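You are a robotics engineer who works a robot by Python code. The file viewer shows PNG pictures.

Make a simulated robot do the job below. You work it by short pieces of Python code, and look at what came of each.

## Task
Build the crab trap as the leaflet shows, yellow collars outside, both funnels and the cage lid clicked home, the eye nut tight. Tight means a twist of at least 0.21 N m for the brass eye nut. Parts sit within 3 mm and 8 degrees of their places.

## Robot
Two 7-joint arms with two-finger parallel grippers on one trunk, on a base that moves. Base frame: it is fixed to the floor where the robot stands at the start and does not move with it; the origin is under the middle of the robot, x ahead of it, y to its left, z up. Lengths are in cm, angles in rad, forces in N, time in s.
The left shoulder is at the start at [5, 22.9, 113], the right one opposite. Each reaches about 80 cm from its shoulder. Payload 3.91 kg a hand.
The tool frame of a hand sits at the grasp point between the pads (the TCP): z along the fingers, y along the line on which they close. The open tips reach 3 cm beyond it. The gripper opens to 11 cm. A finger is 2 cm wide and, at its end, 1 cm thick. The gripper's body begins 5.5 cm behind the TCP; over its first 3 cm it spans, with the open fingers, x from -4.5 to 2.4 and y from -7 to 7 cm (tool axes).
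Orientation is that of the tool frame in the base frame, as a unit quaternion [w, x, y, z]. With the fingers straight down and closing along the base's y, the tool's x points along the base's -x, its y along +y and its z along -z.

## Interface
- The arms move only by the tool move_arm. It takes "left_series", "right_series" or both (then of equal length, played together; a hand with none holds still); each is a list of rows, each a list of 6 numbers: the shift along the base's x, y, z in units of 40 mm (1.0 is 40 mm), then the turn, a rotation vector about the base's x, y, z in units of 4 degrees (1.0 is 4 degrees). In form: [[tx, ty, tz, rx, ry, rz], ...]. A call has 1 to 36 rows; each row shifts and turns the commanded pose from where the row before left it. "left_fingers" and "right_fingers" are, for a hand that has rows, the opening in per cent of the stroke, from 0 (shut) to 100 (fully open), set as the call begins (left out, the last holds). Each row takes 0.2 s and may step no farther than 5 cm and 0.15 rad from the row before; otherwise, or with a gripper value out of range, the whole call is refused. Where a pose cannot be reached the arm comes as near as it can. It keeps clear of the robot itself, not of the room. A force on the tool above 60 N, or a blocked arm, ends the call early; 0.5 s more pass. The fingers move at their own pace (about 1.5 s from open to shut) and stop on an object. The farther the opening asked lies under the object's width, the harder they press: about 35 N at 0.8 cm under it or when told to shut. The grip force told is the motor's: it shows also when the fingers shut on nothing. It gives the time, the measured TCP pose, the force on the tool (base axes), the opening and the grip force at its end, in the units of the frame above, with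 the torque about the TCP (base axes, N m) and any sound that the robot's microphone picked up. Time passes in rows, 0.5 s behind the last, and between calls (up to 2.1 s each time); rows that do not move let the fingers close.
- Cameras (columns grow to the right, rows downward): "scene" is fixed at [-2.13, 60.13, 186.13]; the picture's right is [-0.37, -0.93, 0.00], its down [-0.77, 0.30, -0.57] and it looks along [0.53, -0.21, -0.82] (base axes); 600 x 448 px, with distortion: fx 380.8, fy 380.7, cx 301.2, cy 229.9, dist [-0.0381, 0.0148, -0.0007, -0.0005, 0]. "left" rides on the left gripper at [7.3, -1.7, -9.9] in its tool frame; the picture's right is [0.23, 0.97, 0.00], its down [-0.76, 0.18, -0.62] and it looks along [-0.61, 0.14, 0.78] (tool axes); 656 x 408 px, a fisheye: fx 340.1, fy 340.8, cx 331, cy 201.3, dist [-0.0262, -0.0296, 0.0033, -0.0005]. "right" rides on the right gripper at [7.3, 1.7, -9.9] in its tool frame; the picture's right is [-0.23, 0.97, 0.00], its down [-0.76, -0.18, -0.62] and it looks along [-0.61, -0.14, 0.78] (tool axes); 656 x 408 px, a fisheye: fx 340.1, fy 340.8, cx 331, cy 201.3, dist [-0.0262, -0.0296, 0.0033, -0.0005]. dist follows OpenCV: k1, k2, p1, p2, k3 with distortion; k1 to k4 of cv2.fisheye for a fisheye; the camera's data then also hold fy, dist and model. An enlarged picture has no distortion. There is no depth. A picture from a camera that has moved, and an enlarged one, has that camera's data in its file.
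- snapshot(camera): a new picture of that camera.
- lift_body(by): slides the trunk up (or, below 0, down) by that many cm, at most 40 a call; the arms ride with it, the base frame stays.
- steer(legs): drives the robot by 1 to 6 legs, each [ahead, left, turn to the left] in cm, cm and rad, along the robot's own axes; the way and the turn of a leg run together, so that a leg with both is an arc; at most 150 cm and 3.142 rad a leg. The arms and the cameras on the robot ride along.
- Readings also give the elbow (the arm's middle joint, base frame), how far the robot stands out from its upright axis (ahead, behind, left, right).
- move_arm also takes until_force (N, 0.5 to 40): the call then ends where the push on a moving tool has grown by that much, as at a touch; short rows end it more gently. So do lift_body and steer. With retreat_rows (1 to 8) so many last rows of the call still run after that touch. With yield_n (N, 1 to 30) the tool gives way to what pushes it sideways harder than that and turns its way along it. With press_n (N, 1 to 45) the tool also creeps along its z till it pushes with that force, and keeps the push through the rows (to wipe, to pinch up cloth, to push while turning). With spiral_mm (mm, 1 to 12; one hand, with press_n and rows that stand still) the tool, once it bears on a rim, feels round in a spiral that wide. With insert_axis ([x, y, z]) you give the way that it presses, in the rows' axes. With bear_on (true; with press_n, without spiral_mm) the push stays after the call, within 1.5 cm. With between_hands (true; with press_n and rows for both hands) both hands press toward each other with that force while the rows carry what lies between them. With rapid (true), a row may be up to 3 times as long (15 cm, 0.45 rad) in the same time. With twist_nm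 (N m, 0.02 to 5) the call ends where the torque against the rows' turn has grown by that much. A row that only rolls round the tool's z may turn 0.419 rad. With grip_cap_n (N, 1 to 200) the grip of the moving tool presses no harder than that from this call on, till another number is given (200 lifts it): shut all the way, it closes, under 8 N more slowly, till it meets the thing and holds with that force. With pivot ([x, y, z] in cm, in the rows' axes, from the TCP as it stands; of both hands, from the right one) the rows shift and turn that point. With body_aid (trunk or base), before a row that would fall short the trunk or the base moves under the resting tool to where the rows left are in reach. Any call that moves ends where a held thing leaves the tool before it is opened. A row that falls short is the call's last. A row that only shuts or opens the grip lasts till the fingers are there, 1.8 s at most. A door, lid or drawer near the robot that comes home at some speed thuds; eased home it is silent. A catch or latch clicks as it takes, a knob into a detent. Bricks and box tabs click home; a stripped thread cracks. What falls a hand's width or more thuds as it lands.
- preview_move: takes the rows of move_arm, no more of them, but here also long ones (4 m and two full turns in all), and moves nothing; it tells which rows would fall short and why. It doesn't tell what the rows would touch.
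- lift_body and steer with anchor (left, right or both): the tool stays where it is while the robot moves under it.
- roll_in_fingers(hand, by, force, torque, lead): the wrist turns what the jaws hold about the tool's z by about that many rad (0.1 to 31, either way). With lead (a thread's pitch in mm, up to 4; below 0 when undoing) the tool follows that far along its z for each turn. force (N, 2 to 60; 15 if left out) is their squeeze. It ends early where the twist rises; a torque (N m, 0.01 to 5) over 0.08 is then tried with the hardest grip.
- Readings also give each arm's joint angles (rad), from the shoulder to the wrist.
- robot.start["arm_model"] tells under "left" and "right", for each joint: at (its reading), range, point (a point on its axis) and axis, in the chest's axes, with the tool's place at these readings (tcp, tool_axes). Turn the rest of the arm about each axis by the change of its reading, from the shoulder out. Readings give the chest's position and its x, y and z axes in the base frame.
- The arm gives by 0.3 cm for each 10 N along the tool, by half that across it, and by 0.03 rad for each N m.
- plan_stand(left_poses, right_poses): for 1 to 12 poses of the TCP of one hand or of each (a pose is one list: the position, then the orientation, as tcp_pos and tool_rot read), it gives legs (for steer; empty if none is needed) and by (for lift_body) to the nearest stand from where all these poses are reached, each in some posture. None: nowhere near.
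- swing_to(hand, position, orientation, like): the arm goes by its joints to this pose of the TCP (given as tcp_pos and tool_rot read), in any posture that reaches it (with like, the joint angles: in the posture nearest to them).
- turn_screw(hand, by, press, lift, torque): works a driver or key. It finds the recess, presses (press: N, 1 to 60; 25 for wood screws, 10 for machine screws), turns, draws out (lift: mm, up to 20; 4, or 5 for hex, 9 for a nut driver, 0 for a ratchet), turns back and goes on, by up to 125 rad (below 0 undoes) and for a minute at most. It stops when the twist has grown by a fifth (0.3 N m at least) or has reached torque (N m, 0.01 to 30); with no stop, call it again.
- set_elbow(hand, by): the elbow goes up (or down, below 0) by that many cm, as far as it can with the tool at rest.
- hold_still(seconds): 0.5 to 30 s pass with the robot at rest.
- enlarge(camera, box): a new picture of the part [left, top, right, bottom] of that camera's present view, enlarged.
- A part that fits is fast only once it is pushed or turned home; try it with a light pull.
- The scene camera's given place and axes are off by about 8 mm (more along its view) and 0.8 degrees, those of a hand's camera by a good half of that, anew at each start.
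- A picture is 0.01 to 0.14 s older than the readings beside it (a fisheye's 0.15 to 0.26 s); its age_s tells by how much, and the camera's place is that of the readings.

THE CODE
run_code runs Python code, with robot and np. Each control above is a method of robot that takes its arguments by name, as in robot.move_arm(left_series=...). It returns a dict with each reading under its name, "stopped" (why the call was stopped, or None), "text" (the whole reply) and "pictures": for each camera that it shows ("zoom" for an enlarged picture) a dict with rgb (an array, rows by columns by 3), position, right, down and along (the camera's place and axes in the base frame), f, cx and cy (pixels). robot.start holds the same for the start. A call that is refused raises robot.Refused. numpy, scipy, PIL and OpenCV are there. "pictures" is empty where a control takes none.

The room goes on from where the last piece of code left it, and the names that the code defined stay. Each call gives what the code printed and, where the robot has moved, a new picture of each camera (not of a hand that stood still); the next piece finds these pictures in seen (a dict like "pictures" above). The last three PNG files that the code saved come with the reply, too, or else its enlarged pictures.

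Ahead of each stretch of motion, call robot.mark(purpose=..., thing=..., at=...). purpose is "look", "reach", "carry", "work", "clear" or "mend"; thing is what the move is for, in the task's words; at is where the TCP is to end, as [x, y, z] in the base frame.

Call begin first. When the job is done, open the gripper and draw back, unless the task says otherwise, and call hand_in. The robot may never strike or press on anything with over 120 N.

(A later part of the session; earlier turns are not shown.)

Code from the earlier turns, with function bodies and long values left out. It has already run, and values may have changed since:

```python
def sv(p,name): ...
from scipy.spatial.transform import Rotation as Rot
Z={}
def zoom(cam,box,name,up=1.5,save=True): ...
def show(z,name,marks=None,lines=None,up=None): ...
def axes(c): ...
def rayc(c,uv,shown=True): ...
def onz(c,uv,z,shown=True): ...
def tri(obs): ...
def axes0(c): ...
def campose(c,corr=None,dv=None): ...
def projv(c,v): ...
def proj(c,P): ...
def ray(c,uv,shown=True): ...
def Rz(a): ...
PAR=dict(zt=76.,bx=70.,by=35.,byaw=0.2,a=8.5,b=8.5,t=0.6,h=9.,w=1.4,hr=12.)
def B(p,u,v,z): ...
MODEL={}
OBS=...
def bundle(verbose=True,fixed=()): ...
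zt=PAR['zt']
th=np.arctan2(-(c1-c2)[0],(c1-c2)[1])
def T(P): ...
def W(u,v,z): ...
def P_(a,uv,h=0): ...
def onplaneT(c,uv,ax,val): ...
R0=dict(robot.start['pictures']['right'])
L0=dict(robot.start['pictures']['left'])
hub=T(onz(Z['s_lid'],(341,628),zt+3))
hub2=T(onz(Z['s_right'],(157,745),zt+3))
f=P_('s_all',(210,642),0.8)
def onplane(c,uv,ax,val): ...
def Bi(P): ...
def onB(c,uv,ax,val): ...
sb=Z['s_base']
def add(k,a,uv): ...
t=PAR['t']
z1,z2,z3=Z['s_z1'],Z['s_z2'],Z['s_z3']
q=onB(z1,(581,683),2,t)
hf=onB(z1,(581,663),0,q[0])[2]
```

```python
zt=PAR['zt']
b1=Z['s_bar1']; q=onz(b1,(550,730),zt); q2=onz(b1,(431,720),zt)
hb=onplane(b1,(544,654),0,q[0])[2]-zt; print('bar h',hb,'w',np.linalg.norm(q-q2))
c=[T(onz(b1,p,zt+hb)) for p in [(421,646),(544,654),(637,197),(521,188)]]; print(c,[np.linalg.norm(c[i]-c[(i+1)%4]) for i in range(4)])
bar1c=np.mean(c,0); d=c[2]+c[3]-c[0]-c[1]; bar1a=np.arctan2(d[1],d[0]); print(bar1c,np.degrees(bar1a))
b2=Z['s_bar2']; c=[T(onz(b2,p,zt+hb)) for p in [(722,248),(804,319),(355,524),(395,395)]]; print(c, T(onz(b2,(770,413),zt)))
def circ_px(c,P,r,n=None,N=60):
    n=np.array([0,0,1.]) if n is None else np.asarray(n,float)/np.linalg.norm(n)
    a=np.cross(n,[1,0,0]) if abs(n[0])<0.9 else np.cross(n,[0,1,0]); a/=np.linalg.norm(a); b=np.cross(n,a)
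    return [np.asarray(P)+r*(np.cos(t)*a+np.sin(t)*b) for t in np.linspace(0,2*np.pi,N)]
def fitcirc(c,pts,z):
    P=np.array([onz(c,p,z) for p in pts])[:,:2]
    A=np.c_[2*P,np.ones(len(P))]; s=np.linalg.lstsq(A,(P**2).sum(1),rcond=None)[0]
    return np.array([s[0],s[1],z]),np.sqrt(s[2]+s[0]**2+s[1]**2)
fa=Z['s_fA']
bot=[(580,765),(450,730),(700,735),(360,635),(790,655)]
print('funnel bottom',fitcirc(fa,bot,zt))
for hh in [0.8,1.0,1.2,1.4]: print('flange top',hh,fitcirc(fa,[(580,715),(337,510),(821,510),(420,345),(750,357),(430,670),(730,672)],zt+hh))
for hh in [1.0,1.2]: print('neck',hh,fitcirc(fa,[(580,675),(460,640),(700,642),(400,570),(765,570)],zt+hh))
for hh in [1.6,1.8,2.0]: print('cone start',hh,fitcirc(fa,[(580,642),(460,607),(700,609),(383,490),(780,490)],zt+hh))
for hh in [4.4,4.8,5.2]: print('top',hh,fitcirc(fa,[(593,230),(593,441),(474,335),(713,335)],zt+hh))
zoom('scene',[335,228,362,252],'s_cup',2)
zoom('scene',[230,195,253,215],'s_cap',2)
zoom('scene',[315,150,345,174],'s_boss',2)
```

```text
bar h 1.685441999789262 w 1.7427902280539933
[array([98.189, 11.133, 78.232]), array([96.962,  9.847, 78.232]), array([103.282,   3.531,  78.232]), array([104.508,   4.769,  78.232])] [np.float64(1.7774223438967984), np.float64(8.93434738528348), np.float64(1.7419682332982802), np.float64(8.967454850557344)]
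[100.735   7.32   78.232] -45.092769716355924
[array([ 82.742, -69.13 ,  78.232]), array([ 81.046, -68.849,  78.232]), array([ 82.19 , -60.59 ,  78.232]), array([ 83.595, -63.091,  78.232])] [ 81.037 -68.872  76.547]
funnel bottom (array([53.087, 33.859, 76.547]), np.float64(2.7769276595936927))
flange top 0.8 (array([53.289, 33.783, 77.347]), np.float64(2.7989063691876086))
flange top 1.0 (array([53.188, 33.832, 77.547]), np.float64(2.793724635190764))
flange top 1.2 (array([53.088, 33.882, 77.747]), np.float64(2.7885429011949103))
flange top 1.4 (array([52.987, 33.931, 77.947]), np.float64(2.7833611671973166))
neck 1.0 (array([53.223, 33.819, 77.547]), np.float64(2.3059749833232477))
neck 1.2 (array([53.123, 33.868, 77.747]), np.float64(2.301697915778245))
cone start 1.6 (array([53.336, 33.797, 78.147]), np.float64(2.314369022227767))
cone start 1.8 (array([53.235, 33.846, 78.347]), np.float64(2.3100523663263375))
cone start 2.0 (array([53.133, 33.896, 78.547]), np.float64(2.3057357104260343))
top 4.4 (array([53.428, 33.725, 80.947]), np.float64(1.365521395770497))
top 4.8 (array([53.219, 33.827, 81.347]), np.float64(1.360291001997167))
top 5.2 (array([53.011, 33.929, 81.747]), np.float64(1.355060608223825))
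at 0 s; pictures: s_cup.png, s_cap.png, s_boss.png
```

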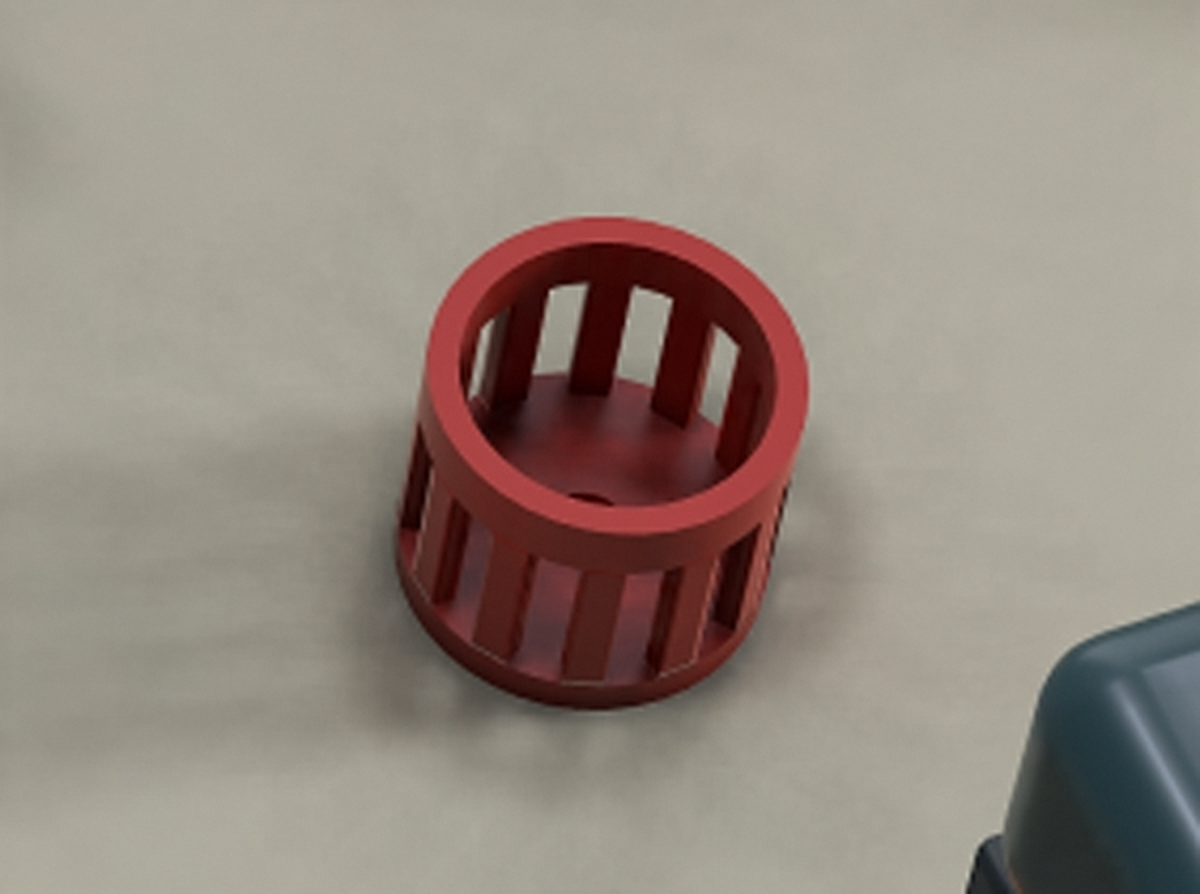

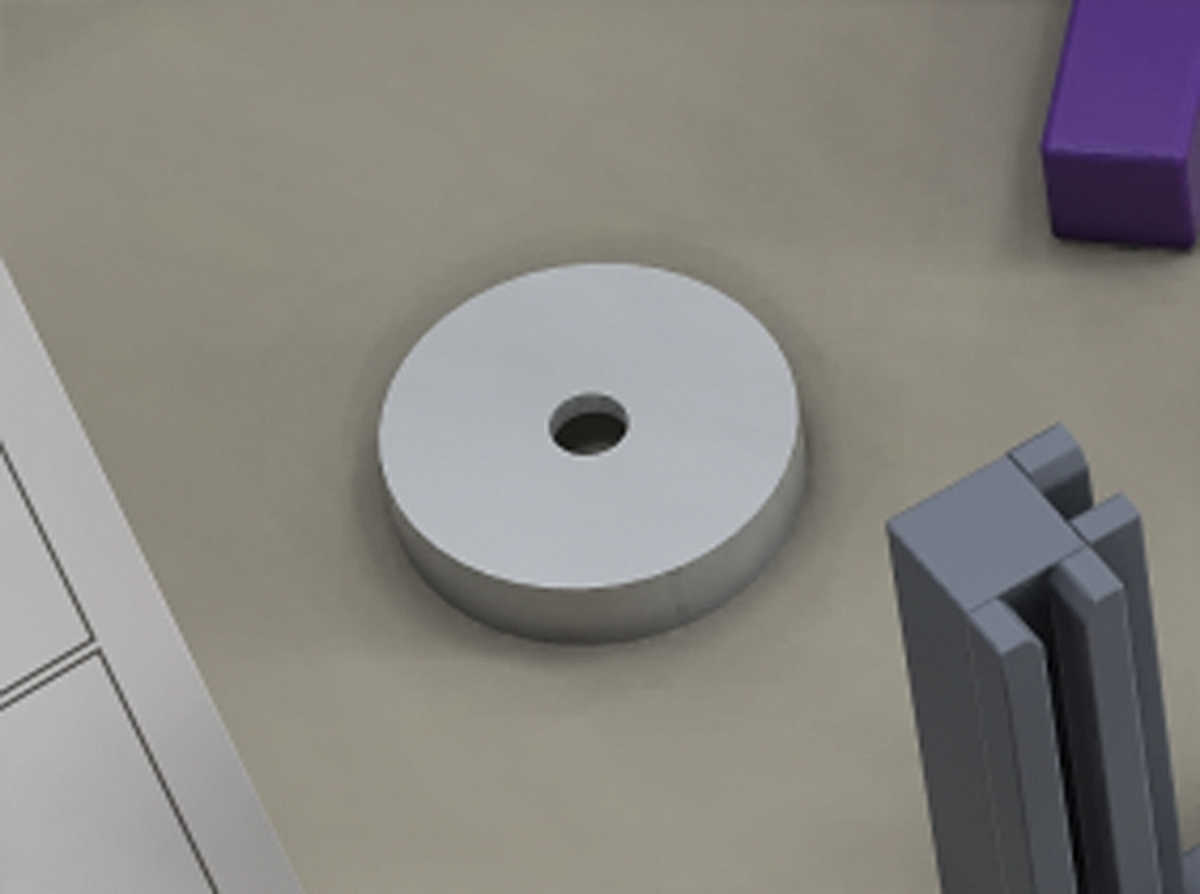

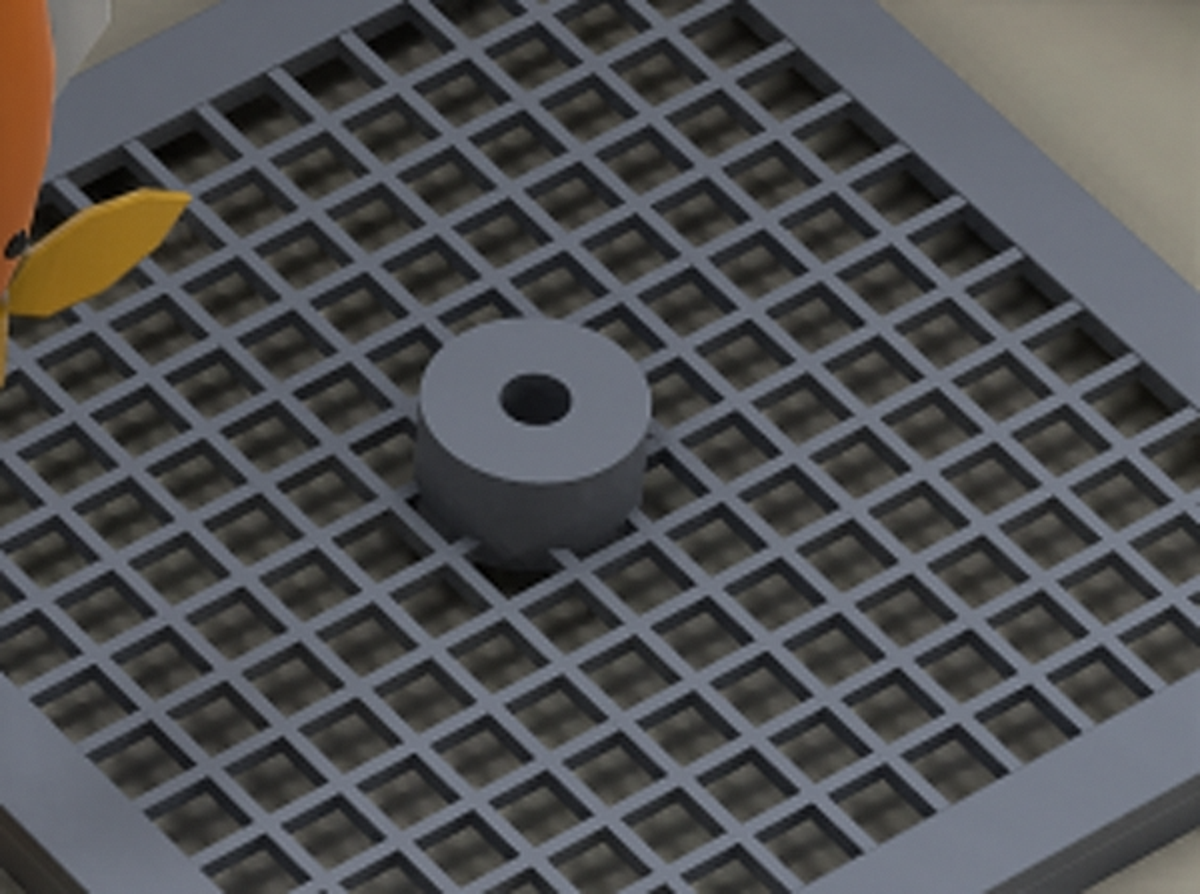

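```python
cu=Z['s_cup']
print('cup bottom',fitcirc(cu,[(590,710),(450,660),(730,655),(400,580)],zt))
for hh in [3.4,3.6,3.8]: print('cup top',hh,fitcirc(cu,[(605,216),(630,534),(426,365),(809,385),(480,255),(750,490),(480,480),(750,268)],zt+hh))
cp=Z['s_cap']
print('cap bottom',fitcirc(cp,[(585,645),(450,605),(730,600),(395,525),(800,500)],zt))
for hh in [1.0,1.2]: print('cap top',hh,fitcirc(cp,[(605,262),(575,589),(379,440),(799,410)],zt+hh),fitcirc(cp,[(589,393),(589,456),(549,425),(629,423)],zt+hh))
bs=Z['s_boss']
print('boss',fitcirc(bs,[(535,318),(535,483),(420,400),(652,402)],zt+2.8),fitcirc(bs,[(535,372),(535,426),(499,398),(572,400)],zt+2.8))
AM=robot.start['arm_model']
def rodr(a,t):
    K=np.array([[0,-a[2],a[1]],[a[2],0,-a[0]],[-a[1],a[0],0]]); return np.eye(3)+np.sin(t)*K+(1-np.cos(t))*K@K
AMX={}
for s in AM:
    m=AM[s]; ax=np.array(m['axis'],float); ax/=np.linalg.norm(ax,axis=1)[:,None]
    Rt=np.array(m['tool_axes'],float).T; U,_,Vt=np.linalg.svd(Rt)
    AMX[s]=dict(at=np.array(m['at']),ax=ax,pt=np.array(m['point'],float),tcp=np.array(m['tcp'],float),R=U@Vt,rng=np.array(m['range']))
def fk(s,q):
    m=AMX[s]; R=np.eye(3); p=np.zeros(3); P=[];A=[]
    for i in range(7):
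        P.append(R@m['pt'][i]+p); A.append(R@m['ax'][i])
        Ri=rodr(m['ax'][i],q[i]-m['at'][i]); p=p+R@(m['pt'][i]-Ri@m['pt'][i]); R=R@Ri
    return R@m['tcp']+p,R@m['R'],np.array(P),np.array(A)
def ik(s,pos,Rm,q0,it=60,null=0.02):
    m=AMX[s]; q=np.array(q0,float); lo,hi=m['rng'][:,0]+0.03,m['rng'][:,1]-0.03; mid=(lo+hi)/2
    for k in range(it):
        p,R,P,A=fk(s,q); e=np.r_[(pos-p)/20,Rot.from_matrix(Rm@R.T).as_rotvec()]
        if np.linalg.norm(e)<3e-4 and k>2: break
        J=np.vstack([np.cross(A,p-P).T/20,A.T])
        act=np.ones(7)
        for _ in range(2):
            Ja=J*act; Jp=Ja.T@np.linalg.inv(Ja@Ja.T+1e-3*np.eye(6))
            dq=Jp@e+ act*((np.eye(7)-Jp@Ja)@(-null*((q-mid)/((hi-lo)/2))**3))
            bad=((q<=lo)&(dq<0))|((q>=hi)&(dq>0))
            if not bad.any(): break
            act[bad]=0
        n=np.abs(dq).max(); dq*=min(1,0.4/max(n,1e-9)); q=np.clip(q+dq,lo,hi)
    p,R,P,A=fk(s,q); e=np.r_[(pos-p)/20,Rot.from_matrix(Rm@R.T).as_rotvec()]
    return q,np.linalg.norm(e),P
def toolR(zdir,xdir):
    z=np.asarray(zdir,float); z=z/np.linalg.norm(z); x=np.asarray(xdir,float); x=x-z*(x@z); x/=np.linalg.norm(x)
    return np.array([x,np.cross(z,x),z]).T
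def downR(yaw_deg,tilt_deg=0):
    # tool x (camera side) points to yaw in table frame; tilt>0 leans the wrist toward the camera side
    a=np.radians(yaw_deg); t=np.radians(tilt_deg); x=np.array([np.cos(a),np.sin(a),0])
    return toolR(np.array([0,0,-1.])*np.cos(t)-x*np.sin(t),x)
def track(s,stand,poses,q0,pr=True):
    # stand=(u,v,heading in table frame,chest z); poses in table frame
    c=np.array([stand[0],stand[1],stand[3]]); Rh=Rz(stand[2]); q=np.array(q0)
    p0,R0_,_,_=fk(s,q); out=[]
    for nm,p,R in poses:
        p1=Rh.T@(np.asarray(p,float)-c); R1=Rh.T@R; rv=Rot.from_matrix(R1@R0_.T).as_rotvec(); worst=0
        n=int(max(np.linalg.norm(p1-p0)/4,np.linalg.norm(rv)/0.2))+1
        for i in range(1,n+1):
            q,e,P=ik(s,p0+(p1-p0)*i/n,Rot.from_rotvec(rv*i/n).as_matrix()@R0_,q,it=25); worst=max(worst,e)
        p0,R0_=p1,R1
        if pr: print(f'{nm:12s} err {e*20:.2f} worst {worst*20:.2f} q',np.round(q,2),'elbow',np.round(Rh@P[3]+c,0))
        out.append((q.copy(),e,worst))
    return out
qL=AMX['left']['at']; qR=AMX['right']['at']
for st in [(33,-15,0,110),(33,-25,0,110)]:
  for sgn in (1,-1):
    print(st,sgn)
    track('right',st,[('mid',(70,-45,104),downR(180)),('bar2',(82.3,-64.6-sgn*3.4,zt+3.7),downR(sgn*90-8))],qR)
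for st in [(35,-5,0,110),(35,10,0,110)]:
    print(st)
    track('left',st,[('mid',(75,20,104),downR(90)),('bar1',(98.4,9.7,zt+3.7),downR(-45)),('place',(84.8,13.6,zt+4.5),downR(-92))],qL)
    track('left',st,[('mid',(75,20,104),downR(-120)),('bar1',(98.4,9.7,zt+3.7),downR(-45)),('place',(84.8,13.6,zt+4.5),downR(-92))],qL)
```

```text
cup bottom (array([59.312, 19.005, 76.547]), np.float64(2.0678871920083113))
cup top 3.4 (array([59.474, 18.912, 79.947]), np.float64(2.1051699631770986))
cup top 3.6 (array([59.36 , 18.99 , 80.147]), np.float64(2.1011764593345235))
cup top 3.8 (array([59.245, 19.069, 80.347]), np.float64(2.0971829554930133))
cap bottom (array([87.375, 48.795, 76.547]), np.float64(2.448051137360745))
cap top 1.0 (array([87.482, 48.756, 77.547]), np.float64(2.4939917335346524)) (array([87.473, 48.762, 77.547]), np.float64(0.47876817583518194))
cap top 1.2 (array([87.318, 48.778, 77.747]), np.float64(2.489365936995301)) (array([87.309, 48.783, 77.747]), np.float64(0.4778801680058401))
boss (array([95.842, 11.23 , 79.347]), np.float64(1.4930088711061982)) (array([95.862, 11.228, 79.347]), np.float64(0.47915742968245106))
(33, -15, 0, 110) 1
mid          err 0.00 worst 0.00 q [ 1.72  1.19 -1.29  2.04 -1.32  1.91 -2.24] elbow [ 51. -66. 113.]
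bar2         err 0.00 worst 0.00 q [ 1.3   1.1  -1.52  1.06 -1.58  1.35 -1.48] elbow [ 53. -65. 106.]
(33, -15, 0, 110) -1
mid          err 0.00 worst 0.00 q [ 1.72  1.19 -1.29  2.04 -1.32  1.91 -2.24] elbow [ 51. -66. 113.]
bar2         err 14.49 worst 19.69 q [ 1.83  1.06 -2.54  1.79 -2.4   0.77 -2.97] elbow [ 54. -64. 113.]
(33, -25, 0, 110) 1
mid          err 0.00 worst 0.00 q [ 1.73  0.91 -1.3   2.07 -1.29  1.86 -1.93] elbow [ 58. -71. 114.]
bar2         err 0.00 worst 0.00 q [ 1.32  1.09 -1.55  1.37 -1.65  1.35 -1.14] elbow [ 54. -74. 106.]
(33, -25, 0, 110) -1
mid          err 0.00 worst 0.00 q [ 1.73  0.91 -1.3   2.07 -1.29  1.86 -1.93] elbow [ 58. -71. 114.]
bar2         err 11.23 worst 19.44 q [ 1.9   0.86 -2.54  1.9  -2.15  0.85 -2.97] elbow [ 58. -71. 115.]
(35, -5, 0, 110)
mid          err 11.65 worst 11.65 q [-1.12  2.25  1.51  2.24 -1.38  1.75 -2.97] elbow [ 59.  41. 119.]
bar1         err 36.37 worst 36.37 q [-1.12  2.54  0.46  1.45 -2.83 -0.72 -2.97] elbow [ 64.  35. 120.]
place        err 46.86 worst 46.86 q [-1.12  2.54  0.51  1.34 -2.83 -1.45 -2.97] elbow [ 64.  35. 120.]
mid          err 0.00 worst 0.00 q [-0.41  2.46  0.5   1.96 -0.83  1.22 -1.43] elbow [ 52.  37. 132.]
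bar1         err 13.71 worst 13.71 q [-1.12  2.54  0.69  1.61 -1.21  0.65 -0.03] elbow [ 64.  35. 120.]
place        err 4.32 worst 11.71 q [-1.12  2.54  0.67  1.76 -1.27  0.79 -0.72] elbow [ 64.  35. 120.]
(35, 10, 0, 110)
mid          err 7.33 worst 7.33 q [-1.12  2.54  1.51  2.04 -1.3   1.6  -2.97] elbow [ 64.  49. 121.]
bar1         err 38.79 worst 38.79 q [-1.12  2.54  0.63  1.69 -2.83 -0.44 -2.97] elbow [ 64.  50. 120.]
place        err 47.05 worst 47.05 q [-1.12  2.54  0.68  1.65 -2.83 -1.02 -2.97] elbow [ 64.  50. 120.]
mid          err 10.00 worst 10.00 q [-1.12  2.54  1.75  1.87 -1.31  1.78 -0.74] elbow [ 64.  49. 122.]
bar1         err 21.57 worst 21.57 q [-1.12  2.54  0.84  1.8  -1.47  0.54  0.35] elbow [ 64.  49. 120.]
place        err 12.73 worst 19.72 q [-1.12  2.54  0.82  1.93 -1.38  0.68 -0.47] elbow [ 64.  49. 120.]
at 0 s; pictures: none, as the robot has not moved
```

```python
def quat(R):
    q=Rot.from_matrix(R).as_quat(); return [float(q[3]),float(q[0]),float(q[1]),float(q[2])]
def Rq(q): return Rot.from_quat([q[1],q[2],q[3],q[0]]).as_matrix()
def poseW(p,R): return [float(x) for x in W(*p)]+quat(Rz(th)@R)
r=robot.plan_stand(left_poses=[poseW((98.4,9.7,zt+3.7),downR(-45)),poseW((84.8,13.6,zt+4.5),downR(-92))]); print(r['text'])
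r=robot.plan_stand(left_poses=[poseW((108,9.7,zt+3.7),downR(-45))]); print(r['text'])
r=robot.plan_stand(left_poses=[poseW((98.4,9.7,zt+3.7),downR(-45)),poseW((84.8,13.6,zt+4.5),downR(-92))],right_poses=[poseW((82.3,-68,zt+3.7),downR(82)),poseW((75.5,7,zt+4.5),downR(88))]); print(r['text'])
rng=np.random.default_rng(0)
def allik(s,p,R,n=40):
    m=AMX[s]; out=[]
    for i in range(n):
        q,e,P=ik(s,np.asarray(p,float),R,rng.uniform(m['rng'][:,0],m['rng'][:,1])*0.8,it=80,null=0.1)
        if e<2e-3: out.append((q,P[3]))
    return out
for q,e in allik('left',(38,24,-9),downR(-90),30): print(np.round(q,2),np.round(e))
```

```text
legs: [[37.5, 7.5, 0.0]]
by: -10.0
legs: [[30.0, 15.0, 0.0], [0.0, 0.0, -1.047]]
by: -10.0
legs: [[37.5, 7.5, 0.0], [0.0, 0.0, 0.262]]
by: -10.0
[-0.65  2.24  0.81  2.07  2.05 -1.36  2.48] [18. 46. 15.]
[ 1.55  1.01 -1.2   2.07 -1.4   1.88 -0.49] [23. 48.  0.]
[-0.42  2.46  0.48  2.07 -0.89  1.13 -0.82] [17. 42. 22.]
[-0.64  2.25  0.79  2.07  2.06 -1.35  2.48] [18. 46. 16.]
[ 2.2   1.01 -1.96  2.07 -1.22  1.55 -0.58] [20. 48. 10.]
[ 1.43  0.98 -1.05  2.07  1.7  -1.96  2.67] [24. 48. -2.]
[ 1.68  1.03 -1.35  2.07  1.77 -1.82  2.64] [22. 49.  2.]
[ 1.78  1.04 -1.47  2.07 -1.34  1.76 -0.51] [22. 49.  4.]
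[-0.56  2.31  0.68  2.07  2.11 -1.28  2.43] [18. 45. 18.]
[ 2.19  1.01 -1.95  2.07 -1.22  1.55 -0.57] [20. 48. 10.]
[ 1.46  0.99 -1.09  2.07 -1.43  1.94 -0.48] [23. 48. -1.]
at 0 s; pictures: scene
```

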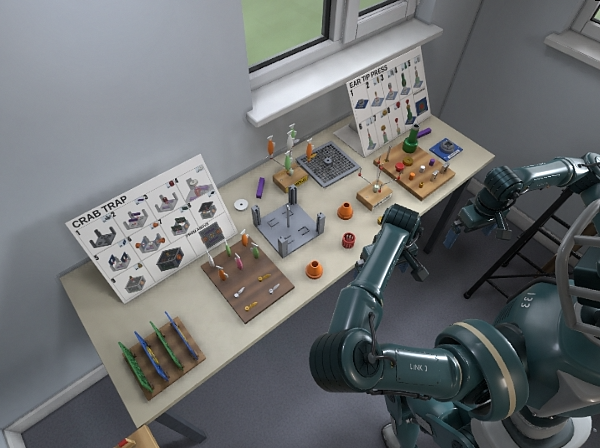

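```python
for u in (96,100,104,108,115):
  for z in (3.7,20):
    r=robot.plan_stand(left_poses=[poseW((u,23,zt+z),downR(-90))],right_poses=[poseW((u,-23,zt+z),downR(90))])
    L=r.get('legs'); print(u,z,r['text'].replace('\n',' '), None if not L else T([L[0][0],L[0][1],0]))
st=(37.5,-5,0,113)
qLn=np.array([1.7,1.03,-1.35,2.07,-1.35,1.8,-0.5])
track('left',st,[('mid',(75,20,104),downR(-90)),('bar1',(98.4,9.7,zt+3.7),downR(-45)),('place',(84.8,13.6,zt+4.5),downR(-92)),('cap',(98.5,17.6,zt+3.3),downR(-120)),('rod',(80.1,10.4,zt+17),downR(-120))],qLn)
track('right',st,[('mid',(70,-45,104),downR(140)),('bar2',(82.0,-65.7,zt+3.7),downR(82)),('up',(75,-60,zt+22),downR(85)),('place',(75.5,7,zt+4.5),downR(88)),('cup',(62.5,-1.6,zt+5.5),downR(90)),('rod',(80.1,10.4,zt+17),downR(90))],qR);
```

```text
96 3.7 legs: [[37.5, 15.0, 0.0], [0.0, 0.0, 0.262]] by: -10.0 [40.343  1.931  0.   ]
96 20 legs: [[37.5, 15.0, 0.0], [0.0, 0.0, 0.262]] by: -10.0 [40.343  1.931  0.   ]
100 3.7 legs: [[37.5, 15.0, 0.0], [0.0, 0.0, 0.262]] by: -10.0 [40.343  1.931  0.   ]
100 20 legs: [[37.5, 15.0, 0.0], [0.0, 0.0, 0.262]] by: -10.0 [40.343  1.931  0.   ]
104 3.7 legs: None by: None None
104 20 legs: None by: None None
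108 3.7 legs: None by: None None
108 20 legs: None by: None None
115 3.7 legs: None by: None None
115 20 legs: None by: None None
mid          err 0.00 worst 0.00 q [ 1.69  1.07 -1.36  2.09 -1.36  1.81 -0.52] elbow [ 59.  44. 115.]
bar1         err 0.00 worst 0.00 q [ 1.34  0.23 -1.59  0.76 -1.68  1.36 -0.24] elbow [ 72.  23. 106.]
place        err 0.00 worst 0.00 q [ 1.35  0.71 -1.68  1.65 -1.76  1.34 -0.64] elbow [ 67.  36. 107.]
cap          err 0.00 worst 0.00 q [ 1.35  0.39 -1.64  0.8  -1.61  1.32 -1.67] elbow [ 71.  28. 106.]
rod          err 0.00 worst 0.00 q [ 1.59  0.74 -1.61  1.92 -1.57  1.54 -0.92] elbow [ 67.  37. 113.]
mid          err 0.00 worst 0.00 q [ 1.68  1.55 -1.33  2.1  -1.39  1.87 -1.87] elbow [ 45. -59. 114.]
bar2         err 0.00 worst 0.00 q [ 1.24  1.19 -1.58  0.92 -1.48  1.25 -1.71] elbow [ 55. -56. 109.]
up           err 0.00 worst 0.00 q [ 1.54  1.55 -1.39  1.57 -1.57  1.71 -1.46] elbow [ 45. -59. 113.]
place        err 0.00 worst 0.00 q [ 1.28 -0.11 -1.66  1.37 -1.85  1.46 -0.03] elbow [ 72. -23. 104.]
cup          err 0.00 worst 0.00 q [ 1.28  0.13 -1.76  2.05 -1.94  1.51  0.39] elbow [ 72. -30. 104.]
rod          err 0.00 worst 0.00 q [ 1.54 -0.24 -1.55  1.13 -1.61  1.59 -0.2 ] elbow [ 72. -19. 112.]
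at 0 s; pictures: scene
```

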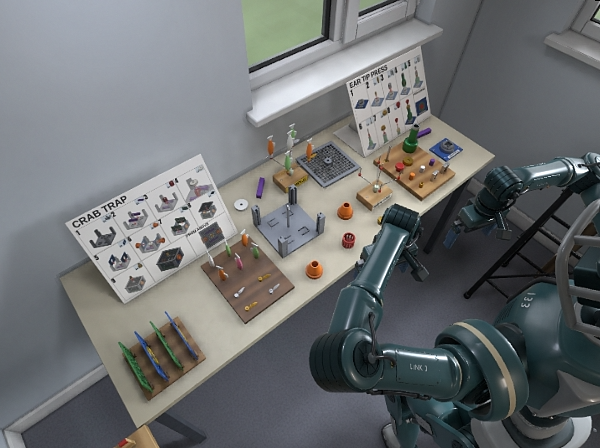

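```python
from scipy.spatial.transform import Slerp
ST={'last':robot.start}
LOG=[]
def upd(r,pr=True):
    ST['last']=r; LOG.append({k:v for k,v in r.items() if k!='pictures'})
    if pr: rep(r)
    return r
def cur(s,r=None):
    r=r or ST['last']; return T(r[s+'_tcp_pos']), Rz(-th)@Rq(r[s+'_tool_rot'])
def rep(r,hands=('left','right')):
    print('t',r.get('clock'),'stopped:',r.get('stopped'),'chest',T(r['chest position']) if 'chest position' in r else None)
    for s in hands:
        if s+'_tcp_pos' not in r: continue
        p,R=cur(s,r)
        print(f" {s}: p{np.round(p,2)} x{np.round(R[:,0],3)} z{np.round(R[:,2],3)} F{np.round(T(r[s+'_ft_force']),1)} M{np.round(T(r[s+'_moment']),2)} gap {r[s+'_finger_gap']} grip {r[s+'_gripper_force']} q{np.round(r[s+'_joint angles'],2)} el{np.round(T(r[s+'_elbow']))}")
    std=('clock','left_','right_','trunk travel','robot x','stands out','chest ')
    ex=[l for l in r['text'].split('\n') if not l.startswith(std)]
    if ex: print(' |',' / '.join(ex))
def mark(purpose,thing,p): robot.mark(purpose=purpose,thing=thing,at=[round(float(x),1) for x in W(*p)])
def dense(p0,R0_,wps,blend=3.0,vmax=3.5,wmax=0.13):
    P=[np.asarray(p0,float)]+[np.asarray(w[0],float) for w in wps]; Rs=[R0_]+[w[1] for w in wps]
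    def at(i,f):
        rv=Rot.from_matrix(Rs[i+1]@Rs[i].T).as_rotvec(); return P[i]+(P[i+1]-P[i])*f, Rot.from_rotvec(rv*f).as_matrix()@Rs[i]
    def mix(a,b,f):
        rv=Rot.from_matrix(b[1]@a[1].T).as_rotvec(); return a[0]+(b[0]-a[0])*f, Rot.from_rotvec(rv*f).as_matrix()@a[1]
    n=len(P)-1; L=[max(np.linalg.norm(P[i+1]-P[i]),1e-6) for i in range(n)]
    bl=[0]+[(wps[i][2] if len(wps[i])>2 else blend) for i in range(n-1)]+[0]
    out=[(P[0],Rs[0])]
    for i in range(n):
        f0=min(bl[i]/L[i],0.5); f1=1-min(bl[i+1]/L[i],0.5)
        for f in np.linspace(f0,f1,25)[1:]: out.append(at(i,f))
        if i<n-1 and bl[i+1]>0:
            a=at(i,f1); b=(P[i+1],Rs[i+1]); c=at(i+1,min(bl[i+1]/L[i+1],0.5))
            for f in np.linspace(0,1,13)[1:]: out.append(mix(mix(a,b,f),mix(b,c,f),f))
    s=[0]
    for a,b in zip(out[:-1],out[1:]):
        s.append(s[-1]+max(np.linalg.norm(b[0]-a[0])/vmax,np.linalg.norm(Rot.from_matrix(b[1]@a[1].T).as_rotvec())/wmax,1e-9))
    return out,np.array(s),mix
def sample(D,N):
    out,s,mix=D; k=np.arange(N)+0.5; v=np.minimum(1,np.minimum(k/1.5,(N-k)/2.5)); c=np.r_[0,np.cumsum(v)]/v.sum()*s[-1]
    res=[]
    for x in c:
        i=min(max(np.searchsorted(s,x)-1,0),len(out)-2); res.append(mix(out[i],out[i+1],np.clip((x-s[i])/(s[i+1]-s[i]),0,1)))
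    return res
def torows(ps):
    return [[float(x) for x in np.r_[Rz(th)@(b[0]-a[0])/4.0,Rz(th)@Rot.from_matrix(b[1]@a[1].T).as_rotvec()/np.radians(4)]] for a,b in zip(ps[:-1],ps[1:])]
CMD={}
def mkrows(left=None,right=None,vmax=3.5,wmax=0.13,blend=3.0,rel=False,hold=0):
    Ds={}
    for s,w in (('left',left),('right',right)):
        if w is not None:
            p,R=CMD[s] if (rel and s in CMD) else cur(s); Ds[s]=dense(p,R,w,blend,vmax,wmax)
    N=int(np.ceil(max(D[1][-1] for D in Ds.values())+2))
    PS={s:sample(D,N) for s,D in Ds.items()}
    return {s+'_series':torows(ps)+[[0.]*6]*hold for s,ps in PS.items()},PS
def prev(left=None,right=None,**k):
    rows,PS=mkrows(left,right,**k); n=len(list(rows.values())[0])
    if n>36:
        k2=dict(k); k2['vmax']=k.get('vmax',3.5)*n/33; k2['wmax']=k.get('wmax',0.13)*n/33; rows,PS=mkrows(left,right,**k2)
    r=robot.preview_move(**rows); print('rows',n,'preview:',r['text'])
def go(left=None,right=None,lf=None,rf=None,vmax=3.5,wmax=0.13,blend=3.0,rel=False,hold=0,pr=True,**kw):
    rows,PS=mkrows(left,right,vmax,wmax,blend,rel,hold); n=len(list(rows.values())[0])
    if lf is not None: kw['left_fingers']=float(np.clip(lf/11*100,0,100))
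    if rf is not None: kw['right_fingers']=float(np.clip(rf/11*100,0,100))
    for i in range(0,n,36):
        r=robot.move_arm(**{k:v[i:i+36] for k,v in rows.items()},**kw); upd(r,False)
        if r['stopped']: break
    for s in PS:
        CMD[s]=cur(s) if r['stopped'] else PS[s][-1]
    if pr: rep(r,tuple(PS))
    return r
def grip(s,gap,n=1,pr=True,**kw):
    r=robot.move_arm(**{s+'_series':[[0.]*6]*n,s+'_fingers':float(np.clip(gap/11*100,0,100))},**kw); upd(r,False)
    if pr: rep(r,(s,))
    return r
def drive(u,v,head=0.,**kw):
    x,y,h=ST['last']['robot x, y, heading']; c=ST['last']['chest position']; D=W(u,v,0)-np.array([c[0],c[1],0]); t=th+head-h
    a=Rz(-h-t/2)@D*(t/(2*np.sin(t/2)) if abs(t)>1e-4 else 1)
    CMD.clear(); return upd(robot.steer(legs=[[float(a[0]),float(a[1]),float(t)]],**kw))
pL=np.array([33,21,106.]); RL=downR(180)
qt,e,P=ik('left',pL-[0,0,113],RL,[1.7,1.03,-1.35,2.07,-1.35,1.8,-2.0]); print(qt,e)
for f in np.linspace(0,1,6):
    p,R,P,A=fk('left',qL+(qt-qL)*f); print(np.round(p+[0,0,113]),np.round(R[:,2],2),np.round(P[3]+[0,0,113]))
robot.mark(purpose='reach',thing='purple bars',at=[float(x) for x in pL])
r=upd(robot.swing_to(hand='left',position=[float(x) for x in pL],orientation=quat(RL),like=[float(x) for x in qt]))
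```

```text
[ 1.752  1.007 -1.318  2.228 -1.237  1.827 -1.865] 1.3056748384078163e-05
[ 32.  26. 108.] [-0. -0. -1.] [ 11.  48. 131.]
[ 31.  32. 108.] [ 0.05 -0.12 -0.99] [  5.  52. 125.]
[ 30.  33. 106.] [ 0.06 -0.26 -0.96] [  5.  54. 117.]
[ 31.  29. 105.] [ 0.01 -0.34 -0.94] [  9.  54. 112.]
[ 32.  24. 105.] [-0.04 -0.26 -0.96] [ 17.  52. 112.]
[ 33.  21. 106.] [-0. -0. -1.] [ 23.  48. 117.]
t 4.3 stopped: None chest [ -0.025   0.051 112.97 ]
 left: p[ 38.13   9.04 106.  ] x[-0.945  0.327  0.   ] z[ 0.001  0.002 -1.   ] F[ 0.5 -0.3  0.3] M[ 0.01  0.05 -0.01] gap 11.01 grip 0.0 q[ 1.69  1.   -1.24  2.23 -1.25  1.86 -1.85] el[ 38.  38. 116.]
 right: p[ 32.82 -12.83 106.  ] x[-0.946  0.325  0.002] z[-0.002  0.001 -1.   ] F[-0.2  0.2 -0.7] M[-0.03  0.01  0.04] gap 10.98 grip 0.2 q[ 1.73  0.32 -1.34  1.89 -1.34  1.78 -1.52] el[ 23. -40. 118.]
at 4 s; pictures: scene, left
```

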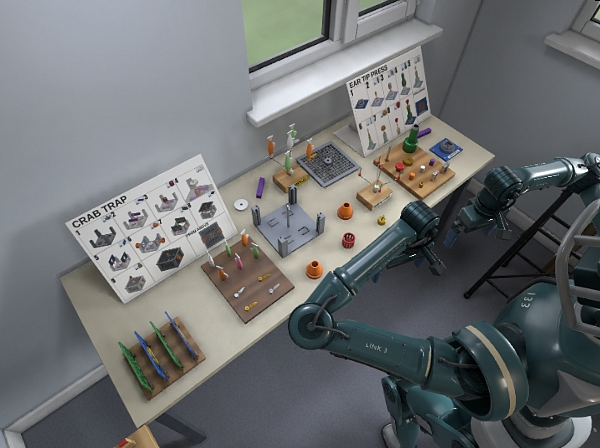

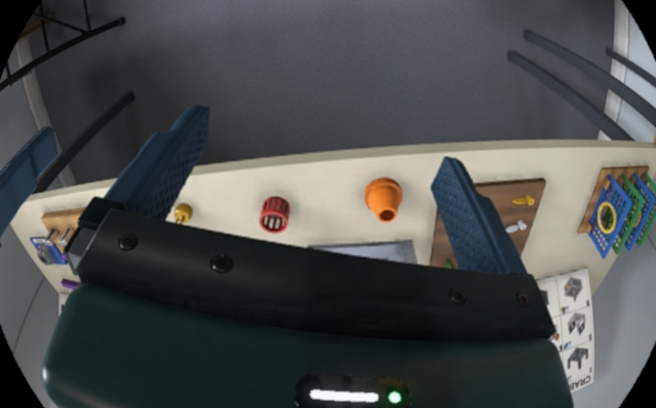

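```python
def tozoom(cam,P,half,name,up=1.5,save=True,asp=None):
    c=dict(robot.snapshot(camera=cam)['pictures'][cam]); c['cam']=cam; c['up']=1
    u=proj(c,P); Wd,H=(600,448) if cam=='scene' else (656,408)
    hx=half; hy=half*(0.747 if cam=='scene' else 1) if asp is None else half*asp
    box=[max(u[0]-hx,0),max(u[1]-hy,0),min(u[0]+hx,Wd),min(u[1]+hy,H)]
    z=zoom(cam,box,name,up,save); z['view']=None if cam=='scene' else f"{cam}{ST['last']['clock']}"; return z
tozoom('scene',W(61.2,-17.1,zt+1.5),12,'s_nut',1.5)
tozoom('scene',W(72.5,-9.7,zt+2.5),15,'s_fB',1.5,save=False)
tozoom('scene',W(94.5,-20.9,zt+1),40,'s_lid2',1.5,save=False)
tozoom('scene',W(32.8,-12.8,114),50,'s_grip',1.5)
c=Z['s_grip']; p,R=cur('right')
def boxl(p,R,x,y,z):
    f=lambda a,b,c_:W(*(p+R@np.array([a,b,c_])))
    L=[[f(x[0],y[0],k),f(x[1],y[0],k),f(x[1],y[1],k),f(x[0],y[1],k),f(x[0],y[0],k)] for k in z]
    return L+[[f(a,b,z[0]),f(a,b,z[1])] for a in x for b in y]
show(c,'s_grip',lines=boxl(p,R,(-4.5,2.4),(-7,7),(-5.5,-8.5))+boxl(p,R,(-1,1),(5.5,6.5),(3,-5.5)),marks=[W(*(p+R@np.array([7.3,1.7,-9.9])))],up=2)
```

```text
at 4 s; pictures: s_nut.png, s_grip.png
```

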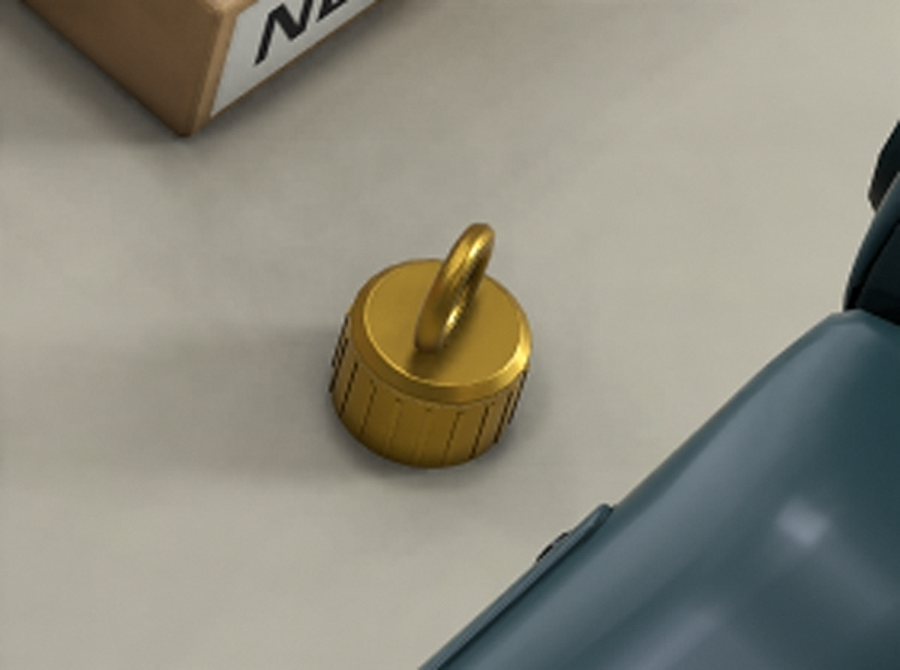

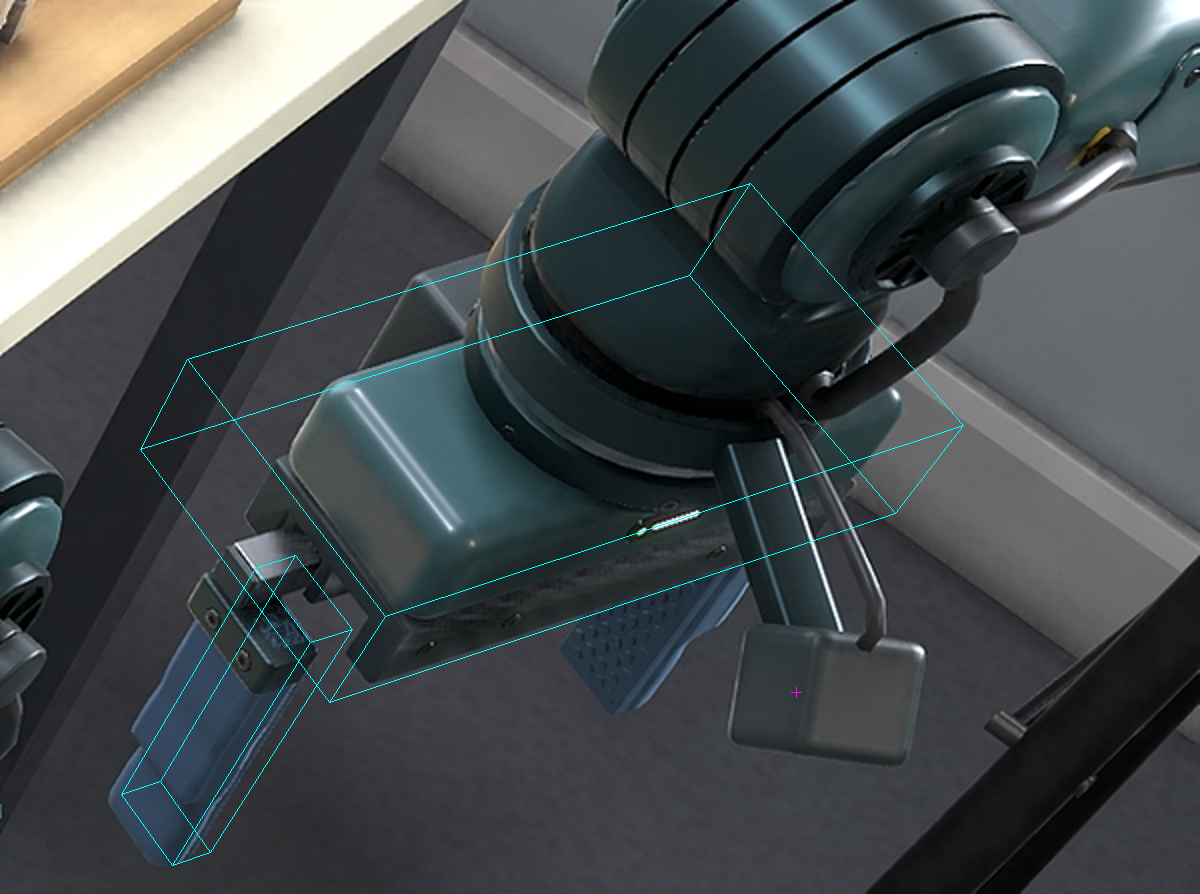

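```python
mark('reach','purple bars',(70.5,16,106))
r=drive(37.5,-5,0)
print(r['robot x, y, heading'],r['stands out'])
```

```text
t 7.0 stopped: None chest [ 37.506  -4.961 112.94 ]
 left: p[ 70.46  16.35 105.94] x[-1.    -0.005  0.   ] z[ 0.  0. -1.] F[-0.2 -0.2  0.1] M[-0.04  0.01 -0.04] gap 11.01 grip 0.0 q[ 1.69  1.   -1.24  2.23 -1.25  1.86 -1.85] el[ 61.  43. 116.]
 right: p[ 72.71  -6.21 105.91] x[-1.    -0.005  0.002] z[-0.002  0.    -1.   ] F[ 0.5 -0.4 -0.1] M[0.03 0.02 0.  ] gap 10.98 grip 0.2 q[ 1.73  0.32 -1.34  1.89 -1.34  1.78 -1.52] el[ 72. -35. 118.]
[37.17, 7.59, 0.336] [41.1, 29.5, 54.3, 36.5]
at 7 s; pictures: scene, right, left
```

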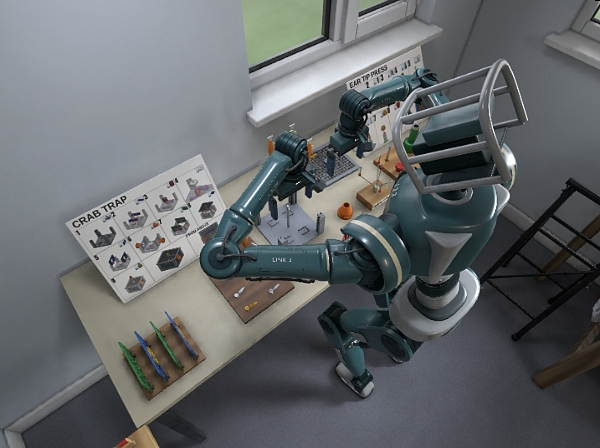

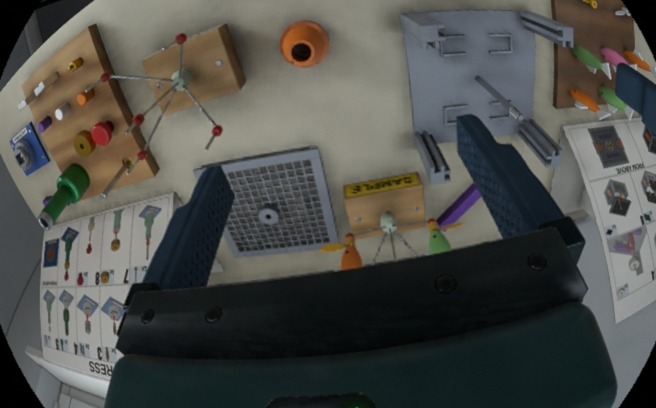

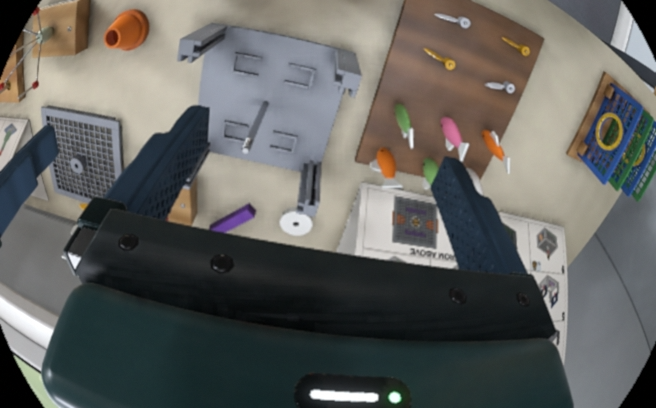

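```python
def hz(cam,box,name,up=2,save=True):
    z=zoom(cam,box,name,up,save); z['view']=None if cam=='scene' else f"{cam}{ST['last']['clock']}"; return z
def modelpts(): return [f(PAR) for f in MODEL.values()]
hz('left',[170,15,370,240],'l1',2)
hz('right',[395,0,575,175],'r1',2)
hz('right',[150,10,430,265],'r1b',2,save=False)
hz('left',[20,0,160,210],'l1b',2,save=False)
hz('left',[555,60,656,210],'l1c',2,save=False)
hz('right',[0,20,170,230],'r1c',2,save=False)
```

```text
at 7 s; pictures: l1.png, r1.png
```

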